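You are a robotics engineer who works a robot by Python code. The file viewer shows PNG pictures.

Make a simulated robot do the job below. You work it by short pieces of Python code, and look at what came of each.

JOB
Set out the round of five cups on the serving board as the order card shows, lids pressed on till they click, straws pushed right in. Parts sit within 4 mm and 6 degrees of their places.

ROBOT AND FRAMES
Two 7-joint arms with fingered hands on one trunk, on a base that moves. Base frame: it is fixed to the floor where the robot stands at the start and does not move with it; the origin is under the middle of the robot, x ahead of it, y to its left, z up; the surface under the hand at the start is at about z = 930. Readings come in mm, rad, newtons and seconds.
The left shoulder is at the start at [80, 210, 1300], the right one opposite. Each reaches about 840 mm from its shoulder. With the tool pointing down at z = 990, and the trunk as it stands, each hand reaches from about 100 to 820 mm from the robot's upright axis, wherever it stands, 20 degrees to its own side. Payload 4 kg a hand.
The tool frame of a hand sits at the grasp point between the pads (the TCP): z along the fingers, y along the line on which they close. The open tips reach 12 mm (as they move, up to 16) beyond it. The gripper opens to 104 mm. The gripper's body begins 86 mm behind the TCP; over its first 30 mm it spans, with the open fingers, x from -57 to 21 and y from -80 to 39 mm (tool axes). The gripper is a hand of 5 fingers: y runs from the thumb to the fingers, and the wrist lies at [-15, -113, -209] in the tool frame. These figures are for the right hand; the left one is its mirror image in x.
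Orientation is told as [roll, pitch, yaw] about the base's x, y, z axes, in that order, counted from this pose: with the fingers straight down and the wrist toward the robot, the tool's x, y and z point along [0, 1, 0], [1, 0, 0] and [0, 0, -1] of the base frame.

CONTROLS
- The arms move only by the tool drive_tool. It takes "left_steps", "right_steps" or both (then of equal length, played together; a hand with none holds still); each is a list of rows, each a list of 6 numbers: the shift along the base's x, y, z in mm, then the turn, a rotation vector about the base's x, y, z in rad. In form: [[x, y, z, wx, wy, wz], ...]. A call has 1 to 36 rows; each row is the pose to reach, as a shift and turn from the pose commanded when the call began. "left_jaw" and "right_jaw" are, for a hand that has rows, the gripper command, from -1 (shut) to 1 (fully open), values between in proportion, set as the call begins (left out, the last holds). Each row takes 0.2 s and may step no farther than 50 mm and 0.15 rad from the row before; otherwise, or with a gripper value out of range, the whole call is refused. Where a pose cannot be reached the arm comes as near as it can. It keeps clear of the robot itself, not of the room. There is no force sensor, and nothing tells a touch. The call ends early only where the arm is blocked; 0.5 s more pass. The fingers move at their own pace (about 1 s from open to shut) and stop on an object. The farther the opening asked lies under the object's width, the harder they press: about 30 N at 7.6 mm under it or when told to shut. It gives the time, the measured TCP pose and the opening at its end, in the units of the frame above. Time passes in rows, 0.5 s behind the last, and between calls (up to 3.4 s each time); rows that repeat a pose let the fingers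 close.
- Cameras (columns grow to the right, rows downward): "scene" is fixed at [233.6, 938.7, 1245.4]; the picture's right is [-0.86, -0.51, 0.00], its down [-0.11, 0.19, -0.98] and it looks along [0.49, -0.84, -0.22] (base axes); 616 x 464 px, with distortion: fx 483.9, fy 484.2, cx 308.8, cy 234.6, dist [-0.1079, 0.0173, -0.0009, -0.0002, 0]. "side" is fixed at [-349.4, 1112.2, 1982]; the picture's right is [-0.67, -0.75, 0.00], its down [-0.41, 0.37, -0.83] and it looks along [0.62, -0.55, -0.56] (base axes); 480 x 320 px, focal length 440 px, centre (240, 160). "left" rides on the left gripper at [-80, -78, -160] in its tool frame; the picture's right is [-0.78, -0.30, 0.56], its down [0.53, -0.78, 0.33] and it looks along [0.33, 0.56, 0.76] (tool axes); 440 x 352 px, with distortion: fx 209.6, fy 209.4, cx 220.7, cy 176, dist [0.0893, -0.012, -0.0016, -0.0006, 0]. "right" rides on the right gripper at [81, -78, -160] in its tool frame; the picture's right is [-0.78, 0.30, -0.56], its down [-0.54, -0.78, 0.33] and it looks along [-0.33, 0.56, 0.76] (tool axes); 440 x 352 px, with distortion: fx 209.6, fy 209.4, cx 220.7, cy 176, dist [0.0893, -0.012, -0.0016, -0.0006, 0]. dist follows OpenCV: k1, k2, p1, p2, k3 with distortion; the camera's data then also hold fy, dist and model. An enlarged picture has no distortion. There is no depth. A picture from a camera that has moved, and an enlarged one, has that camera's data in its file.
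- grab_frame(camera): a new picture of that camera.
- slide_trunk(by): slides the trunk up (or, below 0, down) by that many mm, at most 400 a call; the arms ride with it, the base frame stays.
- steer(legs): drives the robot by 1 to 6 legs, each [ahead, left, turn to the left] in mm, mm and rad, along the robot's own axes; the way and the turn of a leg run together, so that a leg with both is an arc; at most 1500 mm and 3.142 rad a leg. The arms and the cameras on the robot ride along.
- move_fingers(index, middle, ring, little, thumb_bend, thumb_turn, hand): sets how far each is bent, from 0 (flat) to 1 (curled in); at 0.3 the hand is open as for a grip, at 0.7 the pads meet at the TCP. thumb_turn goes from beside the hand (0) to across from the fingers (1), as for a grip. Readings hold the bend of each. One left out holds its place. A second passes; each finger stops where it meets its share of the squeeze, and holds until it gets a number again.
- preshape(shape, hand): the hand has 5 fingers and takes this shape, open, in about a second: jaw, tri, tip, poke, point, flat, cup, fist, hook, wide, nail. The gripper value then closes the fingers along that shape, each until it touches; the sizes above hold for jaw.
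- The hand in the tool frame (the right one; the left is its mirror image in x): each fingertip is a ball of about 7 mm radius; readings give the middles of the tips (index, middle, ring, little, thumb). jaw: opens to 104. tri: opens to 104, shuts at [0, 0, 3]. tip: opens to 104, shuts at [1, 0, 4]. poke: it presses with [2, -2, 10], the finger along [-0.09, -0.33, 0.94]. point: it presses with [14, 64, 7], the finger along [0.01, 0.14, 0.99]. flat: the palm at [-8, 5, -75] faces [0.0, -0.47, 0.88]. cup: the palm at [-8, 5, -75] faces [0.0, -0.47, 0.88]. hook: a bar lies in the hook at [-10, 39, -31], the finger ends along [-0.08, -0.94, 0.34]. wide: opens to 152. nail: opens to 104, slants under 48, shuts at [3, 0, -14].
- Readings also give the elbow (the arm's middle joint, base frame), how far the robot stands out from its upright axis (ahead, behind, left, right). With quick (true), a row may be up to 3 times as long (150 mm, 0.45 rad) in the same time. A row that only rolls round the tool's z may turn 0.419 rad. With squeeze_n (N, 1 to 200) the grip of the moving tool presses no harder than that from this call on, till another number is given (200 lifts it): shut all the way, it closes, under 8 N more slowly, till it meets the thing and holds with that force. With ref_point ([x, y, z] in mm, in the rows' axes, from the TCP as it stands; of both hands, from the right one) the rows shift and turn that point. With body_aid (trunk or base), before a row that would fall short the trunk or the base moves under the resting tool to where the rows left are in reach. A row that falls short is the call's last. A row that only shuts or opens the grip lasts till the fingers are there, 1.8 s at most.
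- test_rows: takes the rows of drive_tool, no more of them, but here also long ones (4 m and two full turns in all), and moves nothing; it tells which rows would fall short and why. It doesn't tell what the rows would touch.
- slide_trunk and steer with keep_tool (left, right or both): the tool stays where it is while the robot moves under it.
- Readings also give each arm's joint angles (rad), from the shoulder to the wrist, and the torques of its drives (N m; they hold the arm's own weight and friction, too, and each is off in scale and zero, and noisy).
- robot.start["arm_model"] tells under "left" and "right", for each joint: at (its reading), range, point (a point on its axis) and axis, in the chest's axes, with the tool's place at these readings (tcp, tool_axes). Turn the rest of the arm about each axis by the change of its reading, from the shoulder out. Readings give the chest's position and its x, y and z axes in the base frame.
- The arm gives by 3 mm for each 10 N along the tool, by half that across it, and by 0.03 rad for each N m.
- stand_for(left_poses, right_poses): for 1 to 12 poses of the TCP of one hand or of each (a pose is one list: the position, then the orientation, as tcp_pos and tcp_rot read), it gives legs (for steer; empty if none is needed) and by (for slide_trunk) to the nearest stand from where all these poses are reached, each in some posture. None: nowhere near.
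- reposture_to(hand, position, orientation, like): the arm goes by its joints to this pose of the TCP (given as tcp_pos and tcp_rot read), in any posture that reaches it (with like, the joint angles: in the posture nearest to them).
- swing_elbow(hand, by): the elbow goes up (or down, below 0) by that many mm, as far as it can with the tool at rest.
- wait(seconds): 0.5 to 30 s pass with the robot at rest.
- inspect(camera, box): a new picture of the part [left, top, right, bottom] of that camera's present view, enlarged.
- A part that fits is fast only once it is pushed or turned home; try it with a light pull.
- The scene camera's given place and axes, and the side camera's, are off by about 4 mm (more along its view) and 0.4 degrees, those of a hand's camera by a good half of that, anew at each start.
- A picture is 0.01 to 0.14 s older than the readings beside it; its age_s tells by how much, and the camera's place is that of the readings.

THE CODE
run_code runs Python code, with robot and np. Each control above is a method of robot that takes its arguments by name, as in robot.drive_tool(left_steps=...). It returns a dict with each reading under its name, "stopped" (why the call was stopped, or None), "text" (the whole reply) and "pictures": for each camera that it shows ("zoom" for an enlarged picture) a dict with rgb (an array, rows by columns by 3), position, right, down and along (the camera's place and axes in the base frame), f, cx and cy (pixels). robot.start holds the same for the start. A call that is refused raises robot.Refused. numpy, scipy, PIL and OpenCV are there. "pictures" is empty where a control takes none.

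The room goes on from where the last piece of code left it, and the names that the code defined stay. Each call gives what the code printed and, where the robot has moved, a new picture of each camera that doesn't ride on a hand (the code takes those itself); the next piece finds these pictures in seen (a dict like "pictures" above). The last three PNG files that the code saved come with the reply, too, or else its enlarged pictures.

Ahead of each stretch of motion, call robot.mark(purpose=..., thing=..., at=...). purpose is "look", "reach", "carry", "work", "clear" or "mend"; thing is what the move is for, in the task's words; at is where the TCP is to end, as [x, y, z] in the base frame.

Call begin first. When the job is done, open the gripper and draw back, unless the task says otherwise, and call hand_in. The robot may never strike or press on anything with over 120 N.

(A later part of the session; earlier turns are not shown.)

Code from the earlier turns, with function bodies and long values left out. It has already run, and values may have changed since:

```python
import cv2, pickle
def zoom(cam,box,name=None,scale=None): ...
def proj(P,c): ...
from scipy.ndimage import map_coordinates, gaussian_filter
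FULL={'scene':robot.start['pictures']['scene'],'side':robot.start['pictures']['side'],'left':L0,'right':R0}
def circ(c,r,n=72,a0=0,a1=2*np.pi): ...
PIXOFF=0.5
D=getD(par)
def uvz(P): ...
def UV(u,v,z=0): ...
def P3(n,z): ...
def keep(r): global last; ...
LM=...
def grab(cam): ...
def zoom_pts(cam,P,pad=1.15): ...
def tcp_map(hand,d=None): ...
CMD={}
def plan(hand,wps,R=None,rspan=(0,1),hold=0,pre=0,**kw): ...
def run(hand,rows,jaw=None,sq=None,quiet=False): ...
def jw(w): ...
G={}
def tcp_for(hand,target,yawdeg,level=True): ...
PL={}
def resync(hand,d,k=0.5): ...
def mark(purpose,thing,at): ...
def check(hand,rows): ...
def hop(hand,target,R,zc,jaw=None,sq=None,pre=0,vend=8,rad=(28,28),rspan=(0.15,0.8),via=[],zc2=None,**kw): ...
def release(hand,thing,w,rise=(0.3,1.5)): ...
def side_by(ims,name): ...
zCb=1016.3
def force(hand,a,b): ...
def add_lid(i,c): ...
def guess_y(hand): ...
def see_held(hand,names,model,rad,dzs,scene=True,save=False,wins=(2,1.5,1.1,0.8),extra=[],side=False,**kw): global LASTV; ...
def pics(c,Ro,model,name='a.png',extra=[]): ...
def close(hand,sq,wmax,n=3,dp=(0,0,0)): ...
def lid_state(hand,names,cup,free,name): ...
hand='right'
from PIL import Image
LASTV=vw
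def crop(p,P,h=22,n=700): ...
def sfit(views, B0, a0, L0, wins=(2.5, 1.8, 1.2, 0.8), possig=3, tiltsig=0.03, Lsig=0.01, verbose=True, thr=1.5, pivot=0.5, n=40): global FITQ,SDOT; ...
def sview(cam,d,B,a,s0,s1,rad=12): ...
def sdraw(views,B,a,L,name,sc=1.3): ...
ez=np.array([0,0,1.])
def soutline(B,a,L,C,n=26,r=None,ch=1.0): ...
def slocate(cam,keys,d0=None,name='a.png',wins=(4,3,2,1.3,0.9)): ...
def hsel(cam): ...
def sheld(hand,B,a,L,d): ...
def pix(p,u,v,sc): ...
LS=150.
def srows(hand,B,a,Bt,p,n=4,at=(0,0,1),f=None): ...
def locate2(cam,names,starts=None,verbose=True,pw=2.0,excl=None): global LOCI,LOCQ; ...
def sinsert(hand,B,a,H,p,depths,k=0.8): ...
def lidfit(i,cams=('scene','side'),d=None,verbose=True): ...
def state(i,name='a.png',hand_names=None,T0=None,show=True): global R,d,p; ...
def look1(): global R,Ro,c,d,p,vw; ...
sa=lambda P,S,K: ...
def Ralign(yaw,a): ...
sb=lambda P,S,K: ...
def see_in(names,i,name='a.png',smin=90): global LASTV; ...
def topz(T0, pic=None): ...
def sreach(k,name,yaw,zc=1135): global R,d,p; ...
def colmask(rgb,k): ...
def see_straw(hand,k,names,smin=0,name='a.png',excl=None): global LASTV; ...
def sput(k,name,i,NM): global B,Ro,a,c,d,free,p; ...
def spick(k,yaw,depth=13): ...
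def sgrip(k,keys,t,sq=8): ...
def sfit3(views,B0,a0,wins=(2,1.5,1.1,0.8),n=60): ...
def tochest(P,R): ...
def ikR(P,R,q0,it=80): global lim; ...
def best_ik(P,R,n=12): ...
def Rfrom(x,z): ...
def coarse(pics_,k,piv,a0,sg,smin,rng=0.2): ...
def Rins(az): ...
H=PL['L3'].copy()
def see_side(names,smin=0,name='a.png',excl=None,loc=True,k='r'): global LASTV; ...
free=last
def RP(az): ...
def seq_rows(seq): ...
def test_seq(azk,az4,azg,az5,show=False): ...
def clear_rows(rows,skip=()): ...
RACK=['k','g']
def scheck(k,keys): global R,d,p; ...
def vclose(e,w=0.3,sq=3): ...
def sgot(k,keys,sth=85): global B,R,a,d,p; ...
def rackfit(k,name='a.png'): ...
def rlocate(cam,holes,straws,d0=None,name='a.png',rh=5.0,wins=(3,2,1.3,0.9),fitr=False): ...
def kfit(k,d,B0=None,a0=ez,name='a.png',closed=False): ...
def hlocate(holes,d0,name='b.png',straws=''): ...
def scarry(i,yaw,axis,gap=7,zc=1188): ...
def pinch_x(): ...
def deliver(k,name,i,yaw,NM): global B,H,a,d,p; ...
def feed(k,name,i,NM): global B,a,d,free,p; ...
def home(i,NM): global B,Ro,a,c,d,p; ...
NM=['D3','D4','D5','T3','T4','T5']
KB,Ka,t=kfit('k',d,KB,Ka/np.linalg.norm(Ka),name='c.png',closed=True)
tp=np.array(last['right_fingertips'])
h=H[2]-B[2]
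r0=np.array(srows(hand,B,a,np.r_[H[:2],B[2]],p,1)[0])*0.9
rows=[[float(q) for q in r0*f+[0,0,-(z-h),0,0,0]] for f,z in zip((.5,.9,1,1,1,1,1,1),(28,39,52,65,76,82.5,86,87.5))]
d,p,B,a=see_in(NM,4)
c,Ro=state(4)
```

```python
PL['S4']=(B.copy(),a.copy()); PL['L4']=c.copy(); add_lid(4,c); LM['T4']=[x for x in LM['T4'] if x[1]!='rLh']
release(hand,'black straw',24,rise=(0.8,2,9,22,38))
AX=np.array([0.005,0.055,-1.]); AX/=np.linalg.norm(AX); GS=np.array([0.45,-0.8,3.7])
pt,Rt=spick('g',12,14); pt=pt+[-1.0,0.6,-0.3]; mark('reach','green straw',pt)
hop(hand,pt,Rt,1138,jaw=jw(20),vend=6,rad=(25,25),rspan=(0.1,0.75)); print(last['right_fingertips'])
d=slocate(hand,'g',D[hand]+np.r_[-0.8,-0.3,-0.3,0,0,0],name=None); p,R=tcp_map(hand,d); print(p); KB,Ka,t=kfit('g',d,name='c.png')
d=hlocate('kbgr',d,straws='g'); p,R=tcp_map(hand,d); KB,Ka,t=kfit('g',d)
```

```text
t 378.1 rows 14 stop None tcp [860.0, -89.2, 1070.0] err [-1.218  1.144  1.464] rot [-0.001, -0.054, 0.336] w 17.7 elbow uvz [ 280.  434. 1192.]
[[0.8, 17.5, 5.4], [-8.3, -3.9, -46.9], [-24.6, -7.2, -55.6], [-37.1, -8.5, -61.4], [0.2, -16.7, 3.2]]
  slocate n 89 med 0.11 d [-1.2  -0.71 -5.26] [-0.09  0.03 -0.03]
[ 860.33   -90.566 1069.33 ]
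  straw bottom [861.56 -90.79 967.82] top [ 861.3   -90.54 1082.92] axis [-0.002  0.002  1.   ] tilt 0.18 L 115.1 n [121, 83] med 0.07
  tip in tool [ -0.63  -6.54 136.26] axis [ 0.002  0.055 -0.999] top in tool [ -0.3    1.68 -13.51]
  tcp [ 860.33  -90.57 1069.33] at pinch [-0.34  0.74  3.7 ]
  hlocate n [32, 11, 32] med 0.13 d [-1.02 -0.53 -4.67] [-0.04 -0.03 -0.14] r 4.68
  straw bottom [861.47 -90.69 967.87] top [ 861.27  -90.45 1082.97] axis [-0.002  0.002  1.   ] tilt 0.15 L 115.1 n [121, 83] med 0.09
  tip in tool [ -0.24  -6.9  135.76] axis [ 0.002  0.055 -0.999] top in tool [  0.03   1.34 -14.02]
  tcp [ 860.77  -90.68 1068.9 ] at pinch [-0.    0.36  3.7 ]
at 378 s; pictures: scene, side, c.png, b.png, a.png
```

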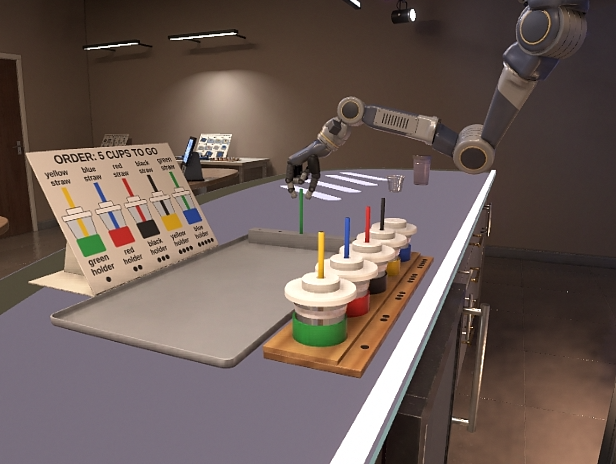

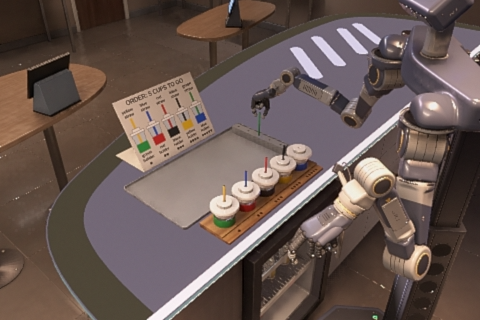

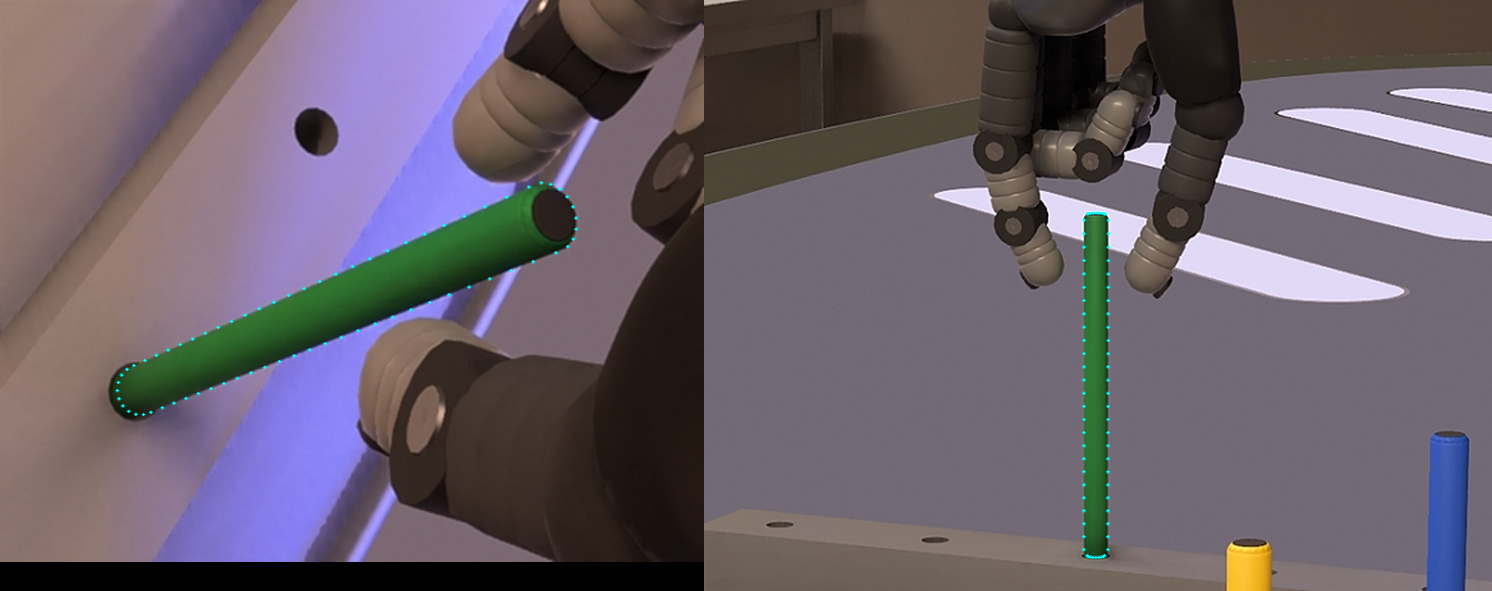

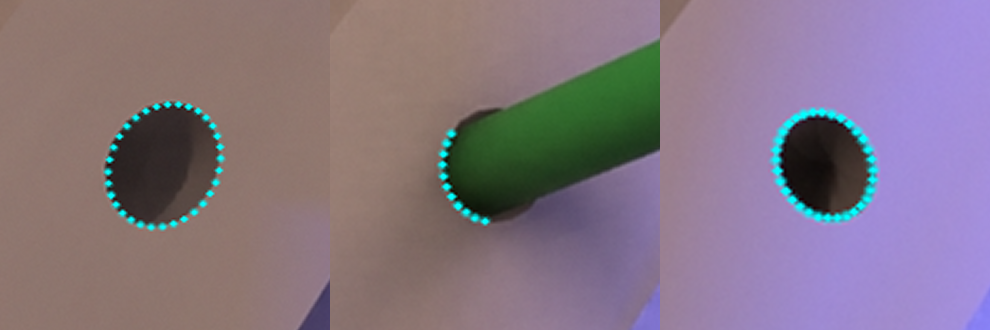

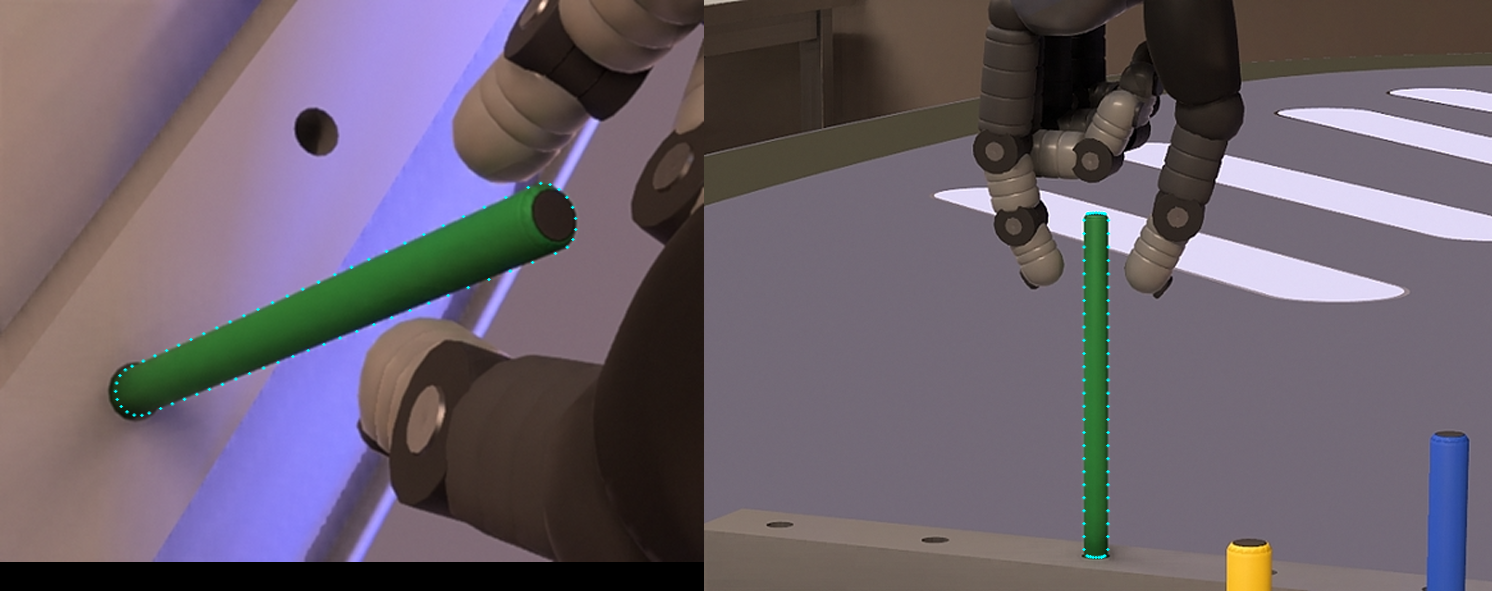

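```python
def see_straw(hand,k,names,smin=0,name='a.png',excl=None):
    global LASTV
    d=locate2(hand,names,excl=excl); p,R=tcp_map(hand,d); a0=R@G[hand][1]; a0/=np.linalg.norm(a0)
    pv=np.array([0.3,-0.6,3.7]); piv=p+R@pv; sg=-(G[hand][0]-pv)@G[hand][1]; B0=piv-a0*sg
    grab('scene'); grab('side'); lo=max(smin-6,-12)
    ps=[sview(hand,d,B0,a0,lo,158,28),sview('scene',D['scene'],B0,a0,lo,162,28),sview('side',D['side'],B0,a0,lo,158,28)]
    a1=coarse(ps,k,piv,a0,sg,smin); B0=piv-a1*sg
    S=np.arange(132,162,0.25); uv=proj(B0+S[:,None]*a1,ps[1]); mv=map_coordinates(colmask(ps[1]['rgb'],k),[uv[:,1]-PIXOFF,uv[:,0]-PIXOFF],order=1)
    if (mv>0.5).any():
        ds=S[mv>0.5].max()+1.0-150; print('  axial %.1f'%ds); B0=B0+a1*ds; sg-=ds
    m=lambda S,K,top:(S>=smin)&(S<top)&((K!=1)|(smin<=0))
    vw=[(sview(hand,d,B0,a1,lo,155,12),lambda P,S,K:m(S,K,sg-42)|(K==2)|(S>sg+9)),(sview('scene',D['scene'],B0,a1,lo,155,10),lambda P,S,K:m(S,K,sg-12)|(K==2)),(sview('side',D['side'],B0,a1,lo,155,10),lambda P,S,K:m(S,K,sg-16)|(K==2))]
    LASTV=vw; B,a,L=sfit(vw,B0,a1,LS,wins=(2,1.5,1.1,0.8),pivot=0.7); sheld(hand,B,a,L,d)
    if name: sdraw(vw,B,a,L,name,1.25)
    return d,p,B,a
NM=['D4','D5','T4','T5']
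pt,Rt,rows=scarry(5,12,ez); check(hand,rows); print(np.array([uvz(CMD[hand][0]+r_[:3]) for r_ in rows]).round(),clear_rows(rows,skip=('g',)))
print(robot.test_rows(right_steps=rows+[[*(np.array(rows[-1][:3])-[0,0,z]),*rows[-1][3:]] for z in (45,97)])['text'].split('\n')[0])
r=close(hand,3,9,n=3)
d=hlocate('kbgr',d,straws='g',name=None); KB,Ka,t=kfit('g',d,KB,Ka/np.linalg.norm(Ka),name='c.png',closed=True); resync(hand,d)
tp=np.array(last['right_fingertips']); assert abs(t[0]-0.55)<1.05 and tp[0,1]-tp[4,1]<21.8
Ka=ez.copy()
deliver('g','green straw',5,12,NM); feed('g','green straw',5,NM); home(5,NM)
```

```text
[[ 201.  842. 1074.]
 [ 201.  842. 1089.]
 [ 201.  842. 1112.]
 [ 197.  841. 1144.]
 [ 172.  829. 1171.]
 [ 152.  799. 1186.]
 [ 149.  760. 1188.]
 [ 148.  720. 1188.]
 [ 147.  684. 1188.]
 [ 146.  654. 1188.]
 [ 145.  629. 1188.]
 [ 145.  609. 1188.]
 [ 144.  595. 1187.]
 [ 144.  589. 1180.]
 [ 144.  589. 1177.]] [('S4', (np.float64(113.4), (9, 22, 4))), ('knob5', (np.float64(129.6), (0, -22, 3))), ('lid5', (np.float64(143.6), (0, -22, 3))), ('knob4', (np.float64(149.3), (9, 22, 4)))]
every row is in reach
t 379.5 rows 3 stop None tcp [859.8, -89.1, 1069.9] err [-1.418  1.244  1.364] rot [-0.001, -0.054, 0.336] w 1.5 elbow uvz [ 280.  434. 1192.]
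  tips [[1.2, 8.1, 3.4], [-8.7, -3.1, -52.6], [-25.5, -6.8, -58.6], [-35.8, -8.1, -65.8], [0.5, -10.9, 3.0]]
  hlocate n [32, 11, 32] med 0.14 d [-1.03 -0.63 -4.61] [-0.04 -0.03 -0.14] r 4.69
  straw bottom [860.75 -91.29 967.85] top [ 860.55  -90.86 1082.95] axis [-0.002  0.004  1.   ] tilt 0.24 L 115.1 n [71, 59] med 0.07
  tip in tool [ -0.85  -7.65 135.56] axis [ 0.004  0.055 -0.999] top in tool [ -0.28   0.63 -14.21]
  tcp [ 860.61  -90.54 1068.73] at pinch [-0.35 -0.36  3.7 ]
  map tcp [ 860.61  -90.54 1068.73] rpy deg [-0.02 -3.19 19.37] off cmd [-0.61 -0.2   0.2 ] [-0.28 -0.14 -0.05]
t 383.4 rows 15 stop None tcp [605.1, -66.7, 1176.6] err [ 1.618 -0.383 -0.074] rot [-0.003, -0.054, 0.336] w 2.1 elbow uvz [ 197.  299. 1131.]
[[1.2, 8.1, 3.4], [-8.1, -3.7, -53.1], [-25.3, -5.8, -60.5], [-35.8, -7.0, -65.6], [1.0, -10.5, 3.4]]
  locate right ['D4', 'D5', 'T4', 'T5'] n 422 med 0.05 d [-0.61 -0.84 -5.52] [ 0.02  0.12 -0.12]
  coarse [-0.011  0.011  1.   ] score 8.78 of 9
  axial 0.2
  straw bottom [ 604.12  -67.63 1039.87] top [ 604.13  -66.86 1189.87] axis [0.    0.005 1.   ] tilt 0.29 L 150.0 n [62, 75, 74] med 0.14
  tip in tool [ -0.58  -7.72 136.41] axis [ 0.001  0.058 -0.998] top in tool [ -0.49   0.98 -13.34]
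tip-hole [ 0.679 -0.94   5.98 ] pinch x -0.50
t 384.9 rows 6 stop None tcp [601.0, -65.8, 1153.2] err [-1.936  0.461 -0.498] rot [0.007, -0.059, 0.335] w 3.7 elbow uvz [ 152.  271. 1131.]
  locate right ['D4', 'D5', 'T4', 'T5'] n 400 med 0.06 d [-1.93 -0.4  -5.81] [-0.06  0.06 -0.12]
  coarse [-0.014  0.007  1.   ] score 8.79 of 9
  axial 1.5
  straw bottom [ 602.71  -66.55 1016.19] top [ 601.65  -66.93 1166.18] axis [-0.007 -0.003  1.   ] tilt 0.43 L 150.0 n [47, 59, 57] med 0.12
  tip in tool [ -1.44  -7.48 136.19] axis [ 0.005  0.053 -0.999] top in tool [ -0.63   0.49 -13.6 ]
tip-hole [ -0.734   0.135 -17.704] pinch x -0.72 [-1.7  2.1  2. ]
t 386.8 rows 8 stop None tcp [605.0, -64.7, 1086.6] err [0.876 1.418 2.198] rot [0.006, -0.051, 0.336] w 3.6 elbow uvz [  93.  227. 1148.]
[[1.4, 6.8, 3.9], [-8.1, -3.7, -53.1], [-25.3, -5.8, -60.5], [-35.8, -7.0, -65.6], [-0.5, -12.2, 3.1]] [-4.5  7.2  4.6]
  locate right ['D4', 'D5', 'T4', 'T5'] n 380 med 0.06 d [-1.06 -0.83 -4.57] [-0.05  0.18 -0.08]
  straw bottom [601.97 -67.46 949.  ] top [ 604.14  -66.25 1098.98] axis [0.015 0.008 1.   ] tilt 0.95 L 150.0 n [19, 37, 33] med 0.07
  tip in tool [ -1.53  -9.38 135.15] axis [ 0.006  0.069 -0.998] top in tool [ -0.55   0.9  -14.49]
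  lid 5 off [ 0.12 -0.22 -0.03] axis [-0.001 -0.     1.   ] q 0.07
at lid [-0.369  0.134  0.133] pinch x -0.67
at 387 s; pictures: scene, side, c.png, b.png, a.png
```

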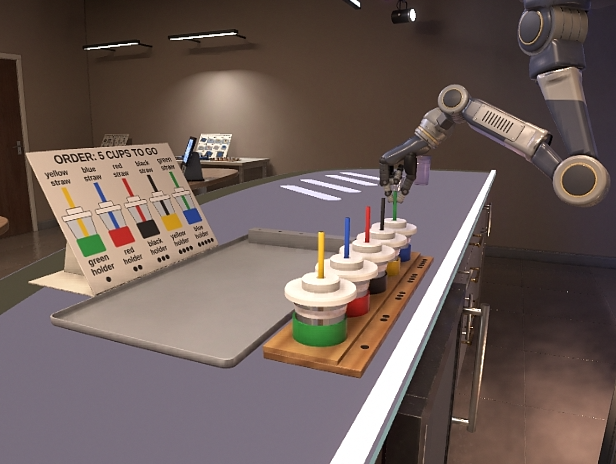

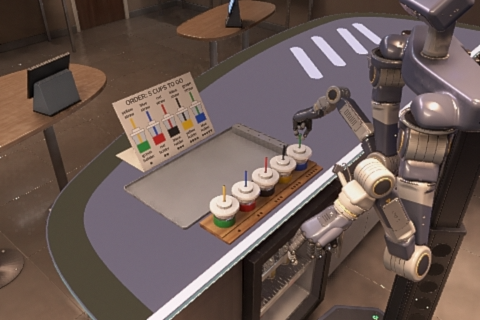

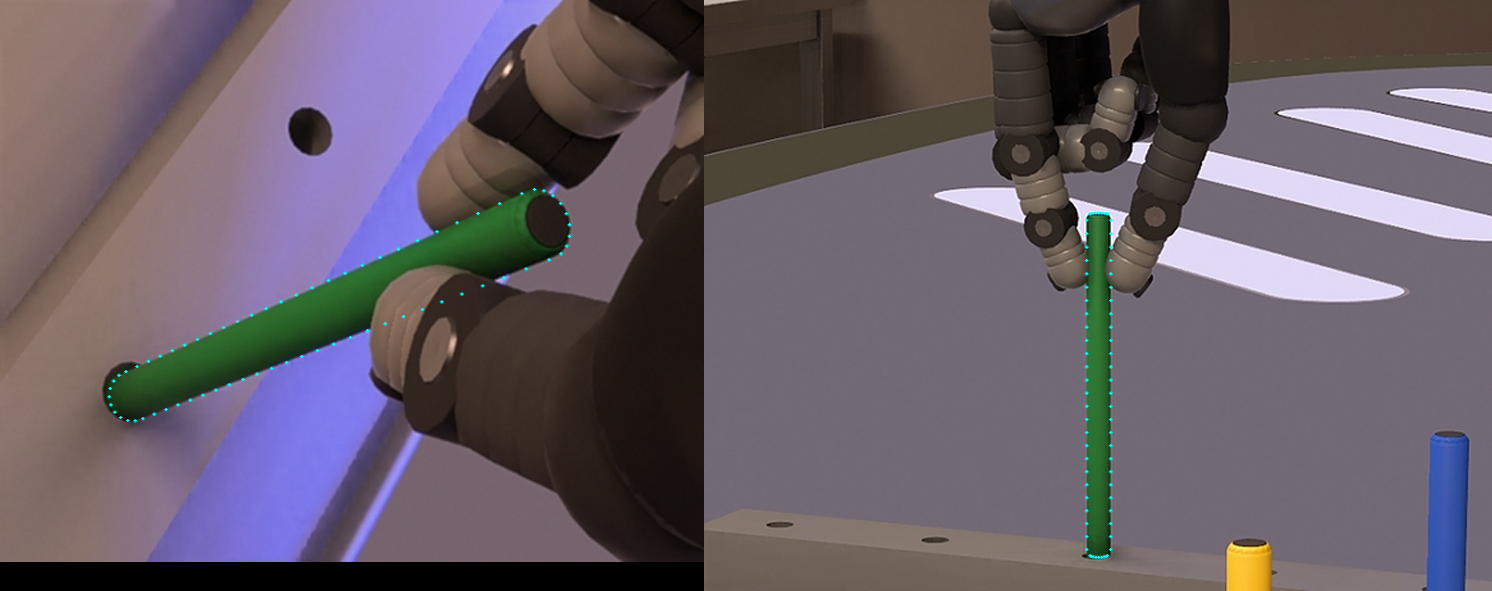

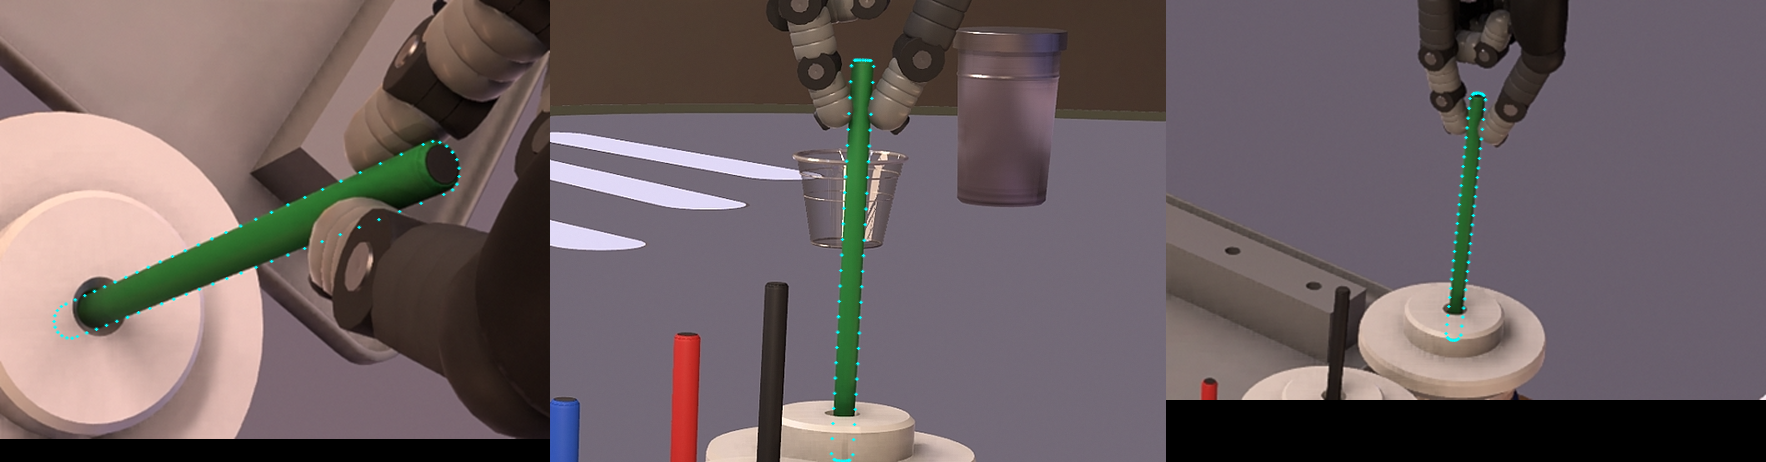

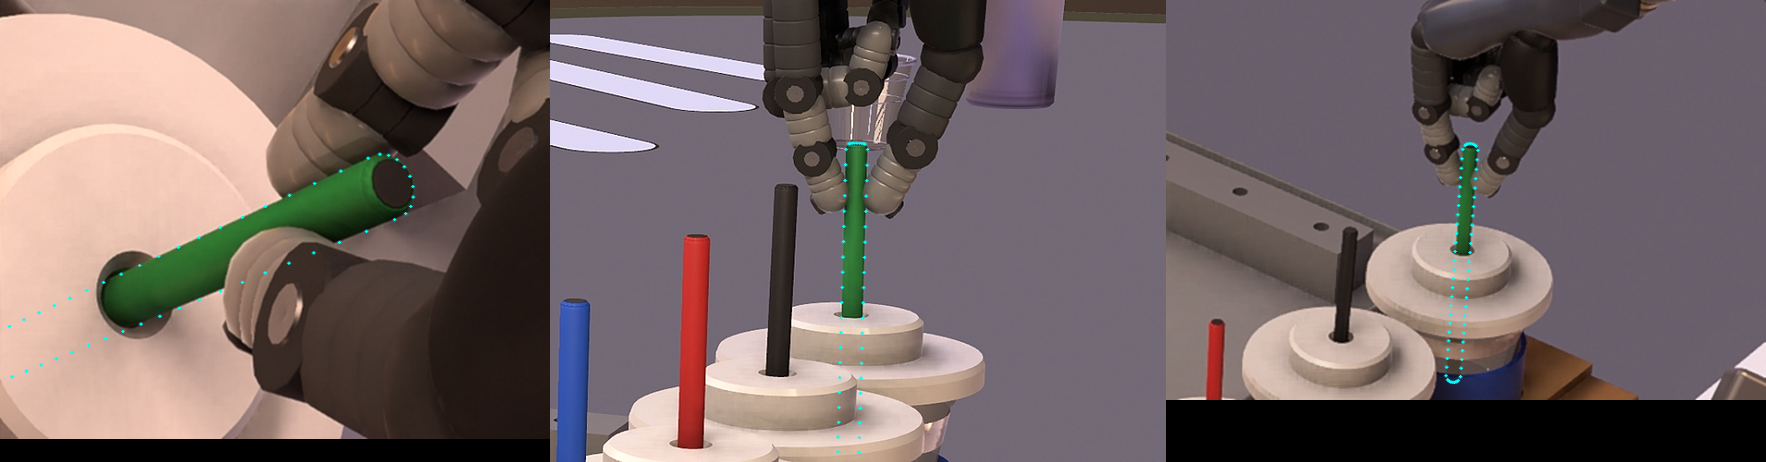

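```python
PL['S5']=(B.copy(),a.copy()); PL['L5']=c.copy(); add_lid(5,c)
pt=UV(235,520,1190); mark('clear','green straw',pt)
p0=CMD[hand][0]; rel=[[0.,0.,float(z),0.,0.,0.] for z in (2,3,10,24)]
sav=CMD[hand]; CMD[hand]=(p0+[0,0,24],sav[1]); rows=plan(hand,[p0+[0,0,85],pt],None,rad=35,acc=16,vend=8); CMD[hand]=sav
rows=rel+[[r_[0],r_[1],r_[2]+24,*r_[3:]] for r_ in rows]; print(np.array([uvz(p0+r_[:3]) for r_ in rows]).round()); check(hand,rows); print(clear_rows(rows))
run(hand,rows,jaw=1)
grab('scene'); grab('side')
for i,k in zip(range(1,6),'ybrkg'):
    c,Ro=state(i); B0=c-85*ez
    sa=lambda P,S,K:(S>89)&(K!=1)
    vw=[(sview(cam,D[cam],B0,ez,80,155,10),sa) for cam in ('scene','side')]
    B,a,L=sfit(vw,B0,ez,LS,wins=(2.5,1.8,1.2,0.8),pivot=0.57,n=90,possig=1.0,tiltsig=0.05)
    print('   ',i,k,'lid vs place',(c-P3(f'R{i}',zCb)).round(2),'straw top vs place',(B+a*LS-P3(f'R{i}',1098.8)).round(2),'foot',(B-P3(f'R{i}',948.8)).round(2))
Pm=P3('R3',1015)
Image.fromarray(zoom_pts('scene',np.vstack([circ(P3(f'R{i}',z),60,12) for i in (1,5) for z in (935,1105)]),1.05)['rgb']).resize((1232,924),Image.LANCZOS).save('a.png')
Image.fromarray(zoom_pts('side',np.vstack([circ(P3(f'R{i}',z),60,12) for i in (1,5) for z in (935,1105)]),1.05)['rgb']).resize((1200,800),Image.LANCZOS).save('b.png')
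zoom('scene',[20,135,230,300],'c.png',1.6)
```

```text
[[ 143.  591. 1086.]
 [ 143.  591. 1087.]
 [ 143.  591. 1094.]
 [ 143.  591. 1108.]
 [ 143.  591. 1117.]
 [ 144.  590. 1141.]
 [ 159.  579. 1171.]
 [ 186.  558. 1179.]
 [ 207.  542. 1184.]
 [ 222.  530. 1187.]
 [ 232.  523. 1189.]
 [ 235.  520. 1190.]]
[('S5', (np.float64(8.0), (0, -22, 3))), ('knob5', (np.float64(37.9), (0, -22, 3))), ('lid5', (np.float64(51.9), (0, -22, 3))), ('lid4', (np.float64(70.8), (9, 22, 4)))]
t 392.9 rows 12 stop None tcp [547.0, -166.1, 1189.4] err [ 1.053 -0.154 -0.6  ] rot [0.009, -0.051, 0.337] w 101.7 elbow uvz [ 327.  161. 1219.]
  lid 1 off [ 0.06  0.05 -0.03] axis [ 0.    -0.001  1.   ] q 0.06
  straw bottom [545.1  376.22 948.16] top [ 544.89  377.55 1098.16] axis [-0.001  0.009  1.   ] tilt 0.51 L 150.0 n [77, 77] med 0.07
    1 y lid vs place [ 0.47 -0.96 17.57] straw top vs place [ 0.14 -0.33 -0.64] foot [ 0.34 -1.66 -0.64]
  lid 2 off [-0.03 -0.06  0.06] axis [ 0. -0.  1.] q 0.06
  straw bottom [559.47 266.81 949.  ] top [ 559.12  266.5  1099.  ] axis [-0.002 -0.002  1.   ] tilt 0.18 L 150.0 n [77, 77] med 0.05
    2 b lid vs place [-0.36 -0.17 17.64] straw top vs place [-0.11 -0.04  0.2 ] foot [0.23 0.28 0.2 ]
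  lid 3 off [ 0.05 -0.02  0.03] axis [-0.  0.  1.] q 0.06
  straw bottom [572.91 153.63 948.93] top [ 572.99  153.61 1098.93] axis [ 0.001 -0.     1.   ] tilt 0.03 L 150.0 n [77, 77] med 0.07
    3 r lid vs place [-0.99 -1.35 17.61] straw top vs place [-0.77 -1.53  0.13] foot [-0.85 -1.51  0.13]
  lid 4 off [ 0.13 -0.36  0.02] axis [-0.     0.001  1.   ] q 0.06
  straw bottom [588.54  47.01 949.04] top [ 588.47   42.75 1098.98] axis [-0.    -0.028  1.   ] tilt 1.63 L 150.0 n [77, 65] med 0.08
    4 k lid vs place [ 0.34  0.25 17.6 ] straw top vs place [ 0.24 -1.02  0.18] foot [0.31 3.23 0.24]
  lid 5 off [ 0.05 -0.44  0.03] axis [-0.  0.  1.] q 0.07
  straw bottom [603.73 -66.56 948.99] top [ 603.46  -66.92 1098.99] axis [-0.002 -0.002  1.   ] tilt 0.17 L 150.0 n [77, 77] med 0.07
    5 g lid vs place [ 0.92  0.2  17.59] straw top vs place [0.76 0.62 0.19] foot [1.03 0.98 0.19]
at 393 s; pictures: scene, side, a.png, b.png, c.png
```

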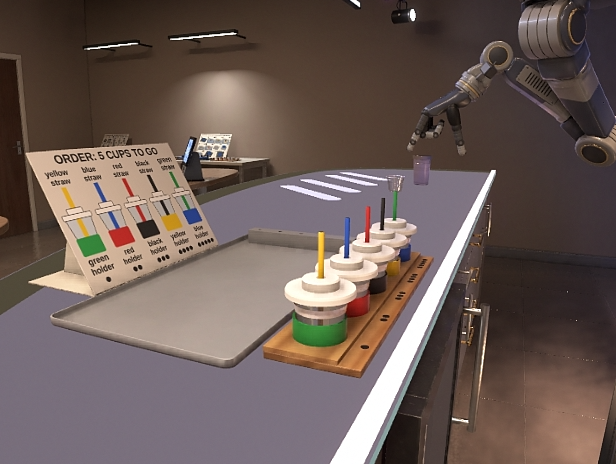

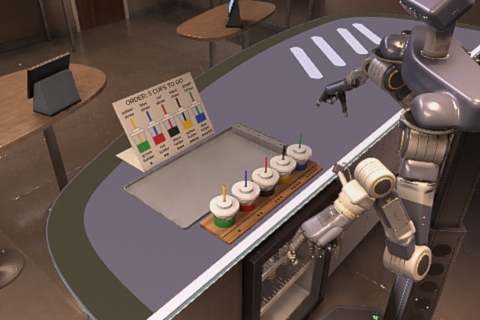

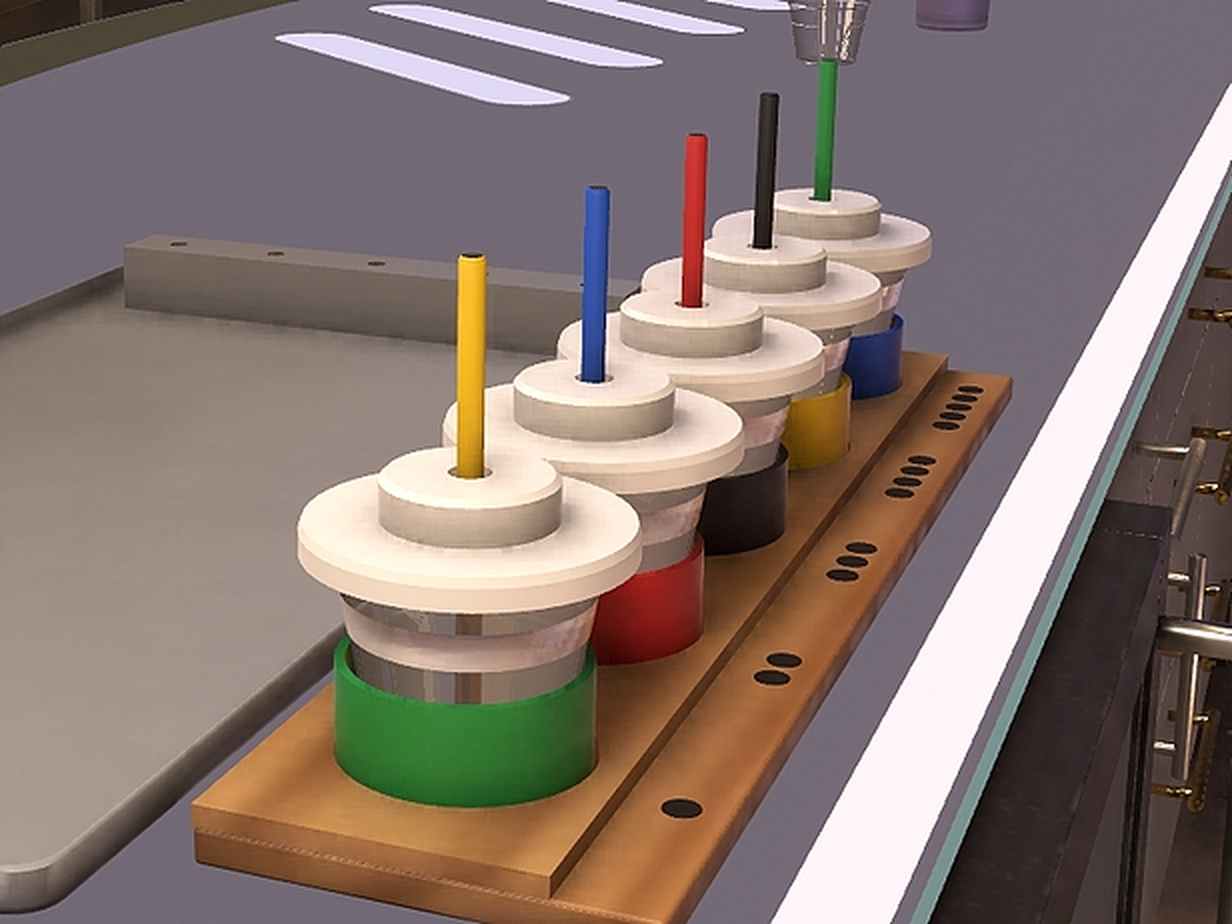

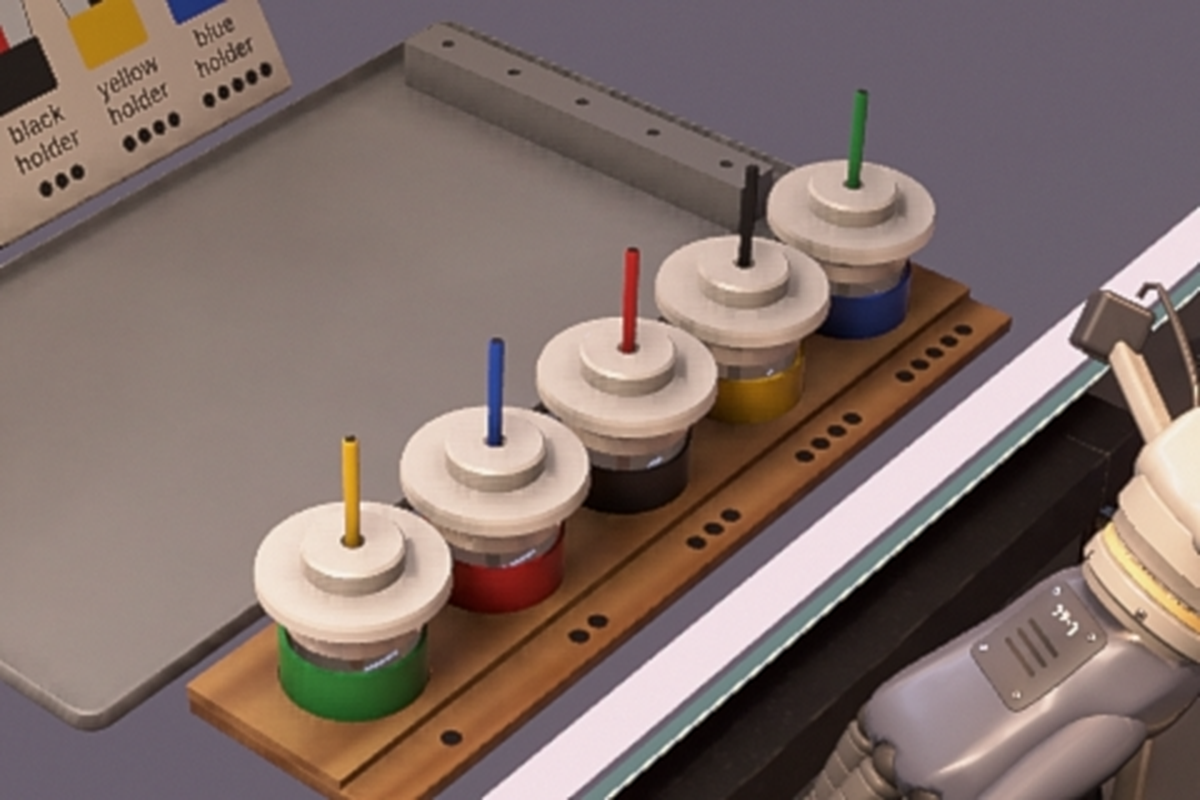

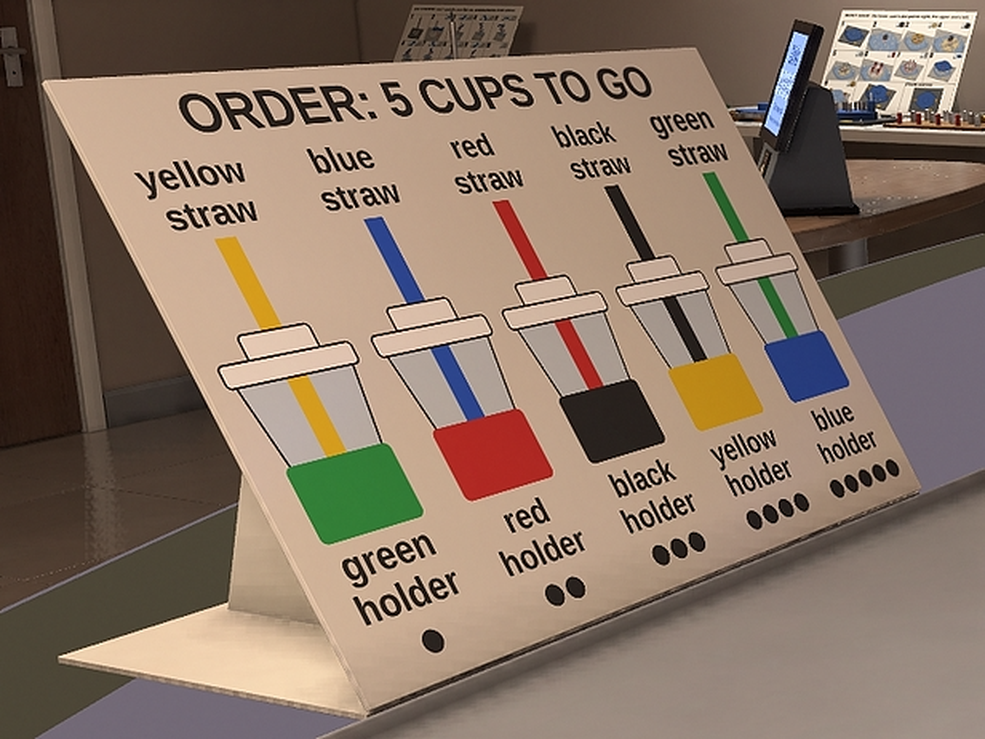

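```python
grab('right'); grab('left')
side_by([cv2.resize(FULL[h_]['rgb'],None,fx=2,fy=2) for h_ in ('right','left')],'b.png')
d=locate2('right',['D4','D5','T4','T5'],excl='T5'); c,Ro=state(4); B0=c-85*ez
vw=[(sview('right',d,B0,ez,80,155,10),lambda P,S,K:(S>92)&(K!=1)),(sview('scene',D['scene'],B0,ez,80,155,10),lambda P,S,K:(S>89)&(K!=1))]
B,a,L=sfit(vw,B0,ez,LS,wins=(2.5,1.8,1.2,0.8),pivot=0.57,n=90,possig=1.0,tiltsig=0.05); sdraw(vw,B,a,L,'a.png',1.6)
print('top',(B+a*LS-P3('R4',1098.8)).round(2),'foot',(B-P3('R4',948.8)).round(2))
```

```text
locate right ['D4', 'D5', 'T4', 'T5'] n 403 med 0.05 d [-0.87 -0.27 -6.  ] [-0.16  0.15 -0.05]
  lid 4 off [ 0.12 -0.35  0.03] axis [-0.     0.001  1.   ] q 0.06
  straw bottom [588.73  46.62 948.99] top [ 588.37   42.98 1098.95] axis [-0.002 -0.024  1.   ] tilt 1.40 L 150.0 n [75, 77] med 0.10
top [ 0.13 -0.8   0.15] foot [0.5  2.84 0.19]
at 393 s; pictures: b.png, a.png
```

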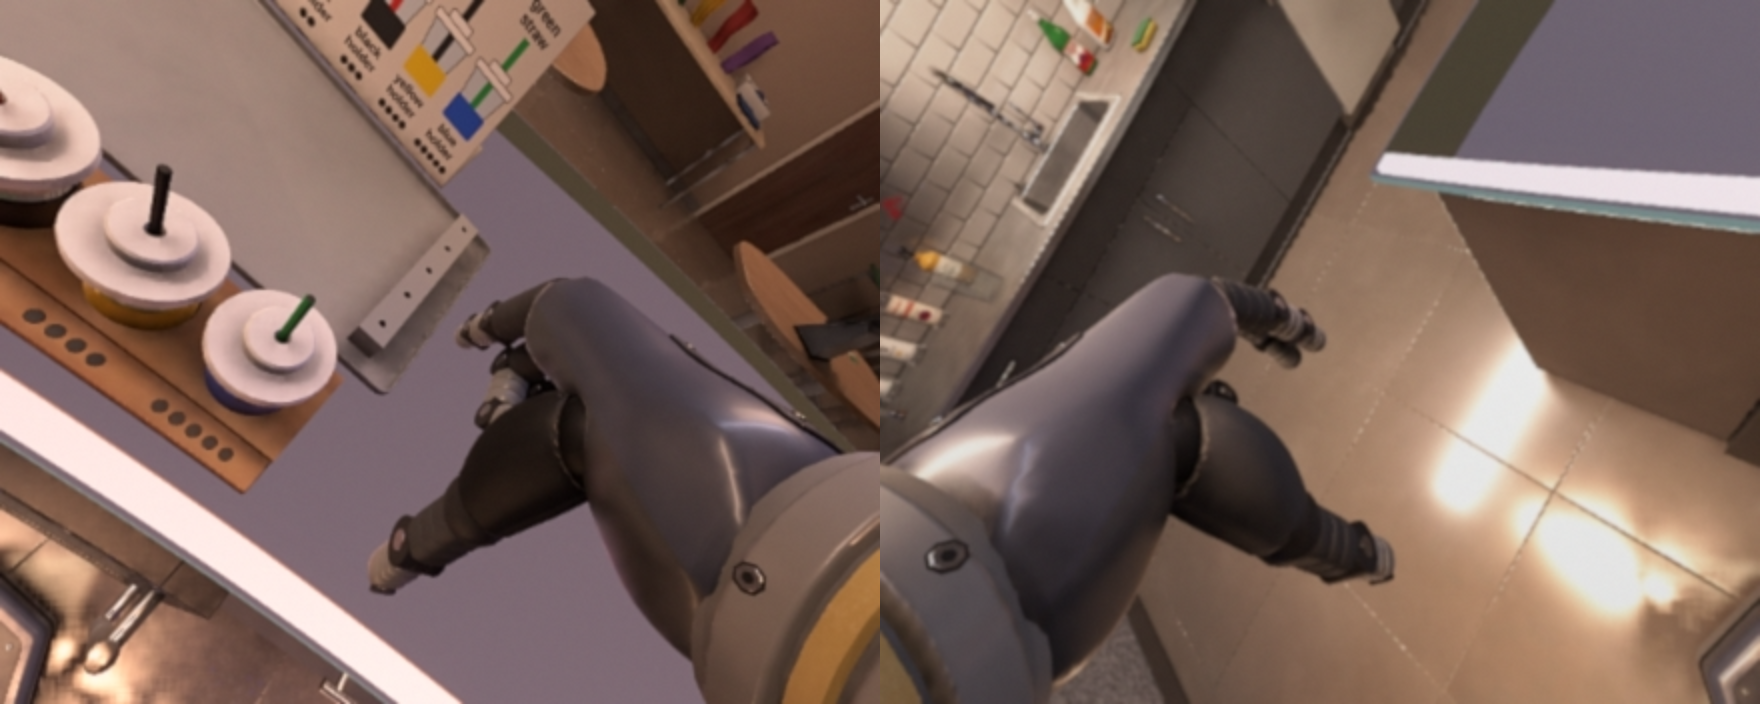

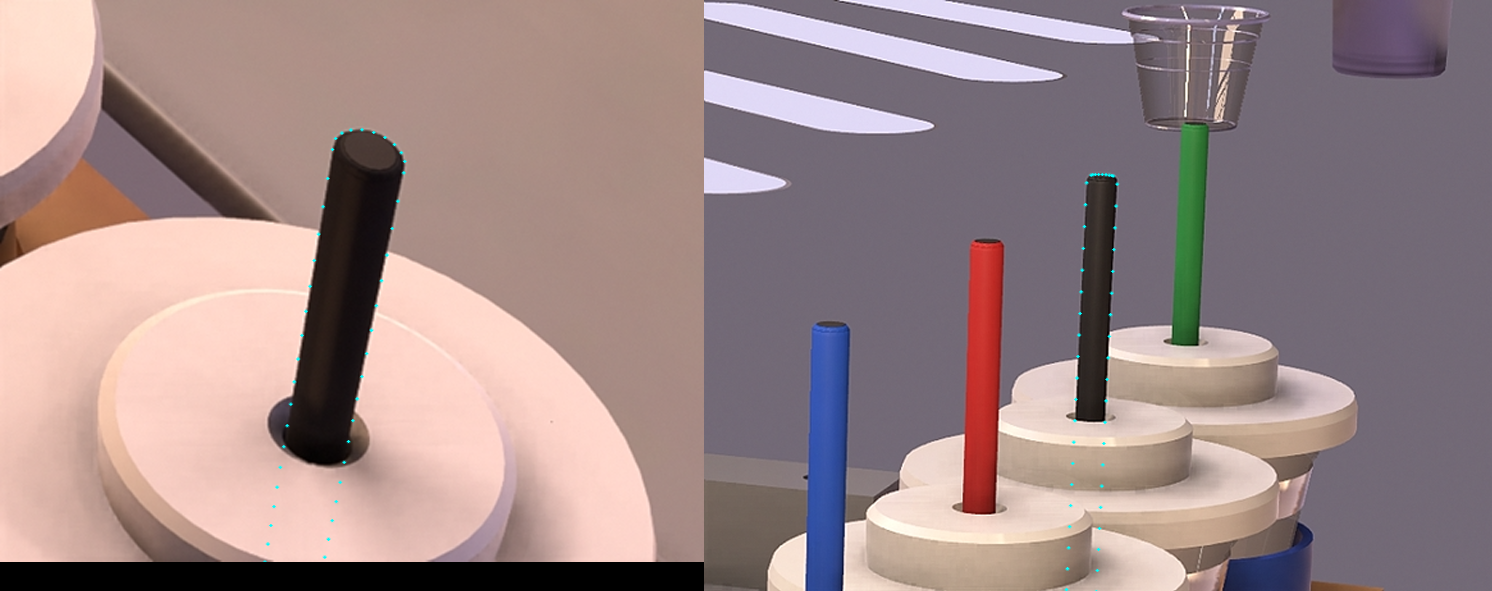

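```python
for i in (4,5):
    c,Ro=state(i); B0=c-85*ez
    for rep in range(2):
        d=locate2('right',['D4','D5','T4','T5'],excl='T5',verbose=False); grab('scene')
        vw=[(sview('right',d,B0,ez,80,155,10),lambda P,S,K:(S>94)&(K!=1)),(sview('scene',D['scene'],B0,ez,80,155,10),lambda P,S,K:(S>90)&(K!=1))]
        B,a,L=sfit(vw,B0,ez,LS,wins=(2.5,1.8,1.2,0.8),pivot=0.57,n=120,possig=3.0,tiltsig=0.2,verbose=False)
        print(i,'tilt %.2f'%np.degrees(np.arccos(a[2])),'foot vs place',(B-P3(f'R{i}',948.8)).round(2),'foot vs cup axis',(B-B0)[:2].round(2),'at hole',(B+a*85-c).round(2))
```

```text
lid 4 off [ 0.13 -0.36  0.03] axis [-0.     0.001  1.   ] q 0.06
4 tilt 1.40 foot vs place [0.49 2.85 0.19] foot vs cup axis [0.15 2.6 ] at hole [-0.05  0.54  0.06]
4 tilt 1.40 foot vs place [0.49 2.85 0.19] foot vs cup axis [0.15 2.6 ] at hole [-0.05  0.54  0.06]
  lid 5 off [ 0.05 -0.43  0.04] axis [-0. -0.  1.] q 0.07
5 tilt 0.17 foot vs place [0.9  1.32 0.23] foot vs cup axis [-0.02  1.11] at hole [-0.17  0.91  0.14]
5 tilt 0.17 foot vs place [0.89 1.32 0.23] foot vs cup axis [-0.02  1.11] at hole [-0.17  0.91  0.14]
at 393 s; pictures: 1859_zoom.png, 1861_zoom.png, 1862_zoom.png
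```

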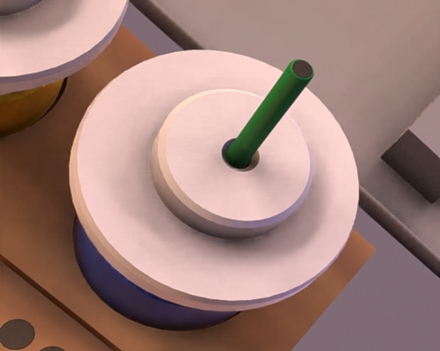

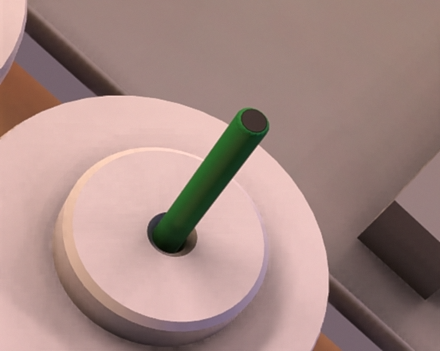

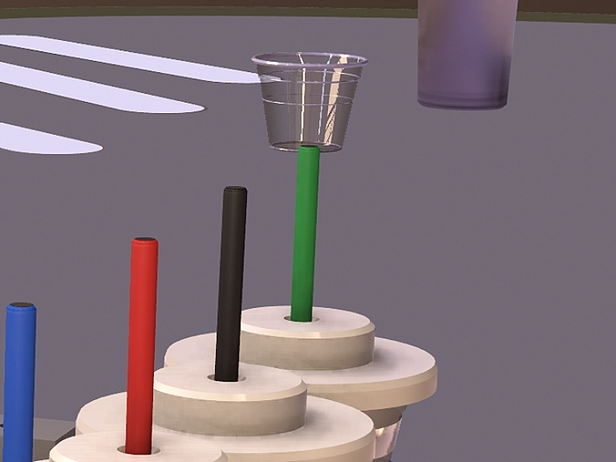

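Request:
hand_in()

```text
Handed in.
```

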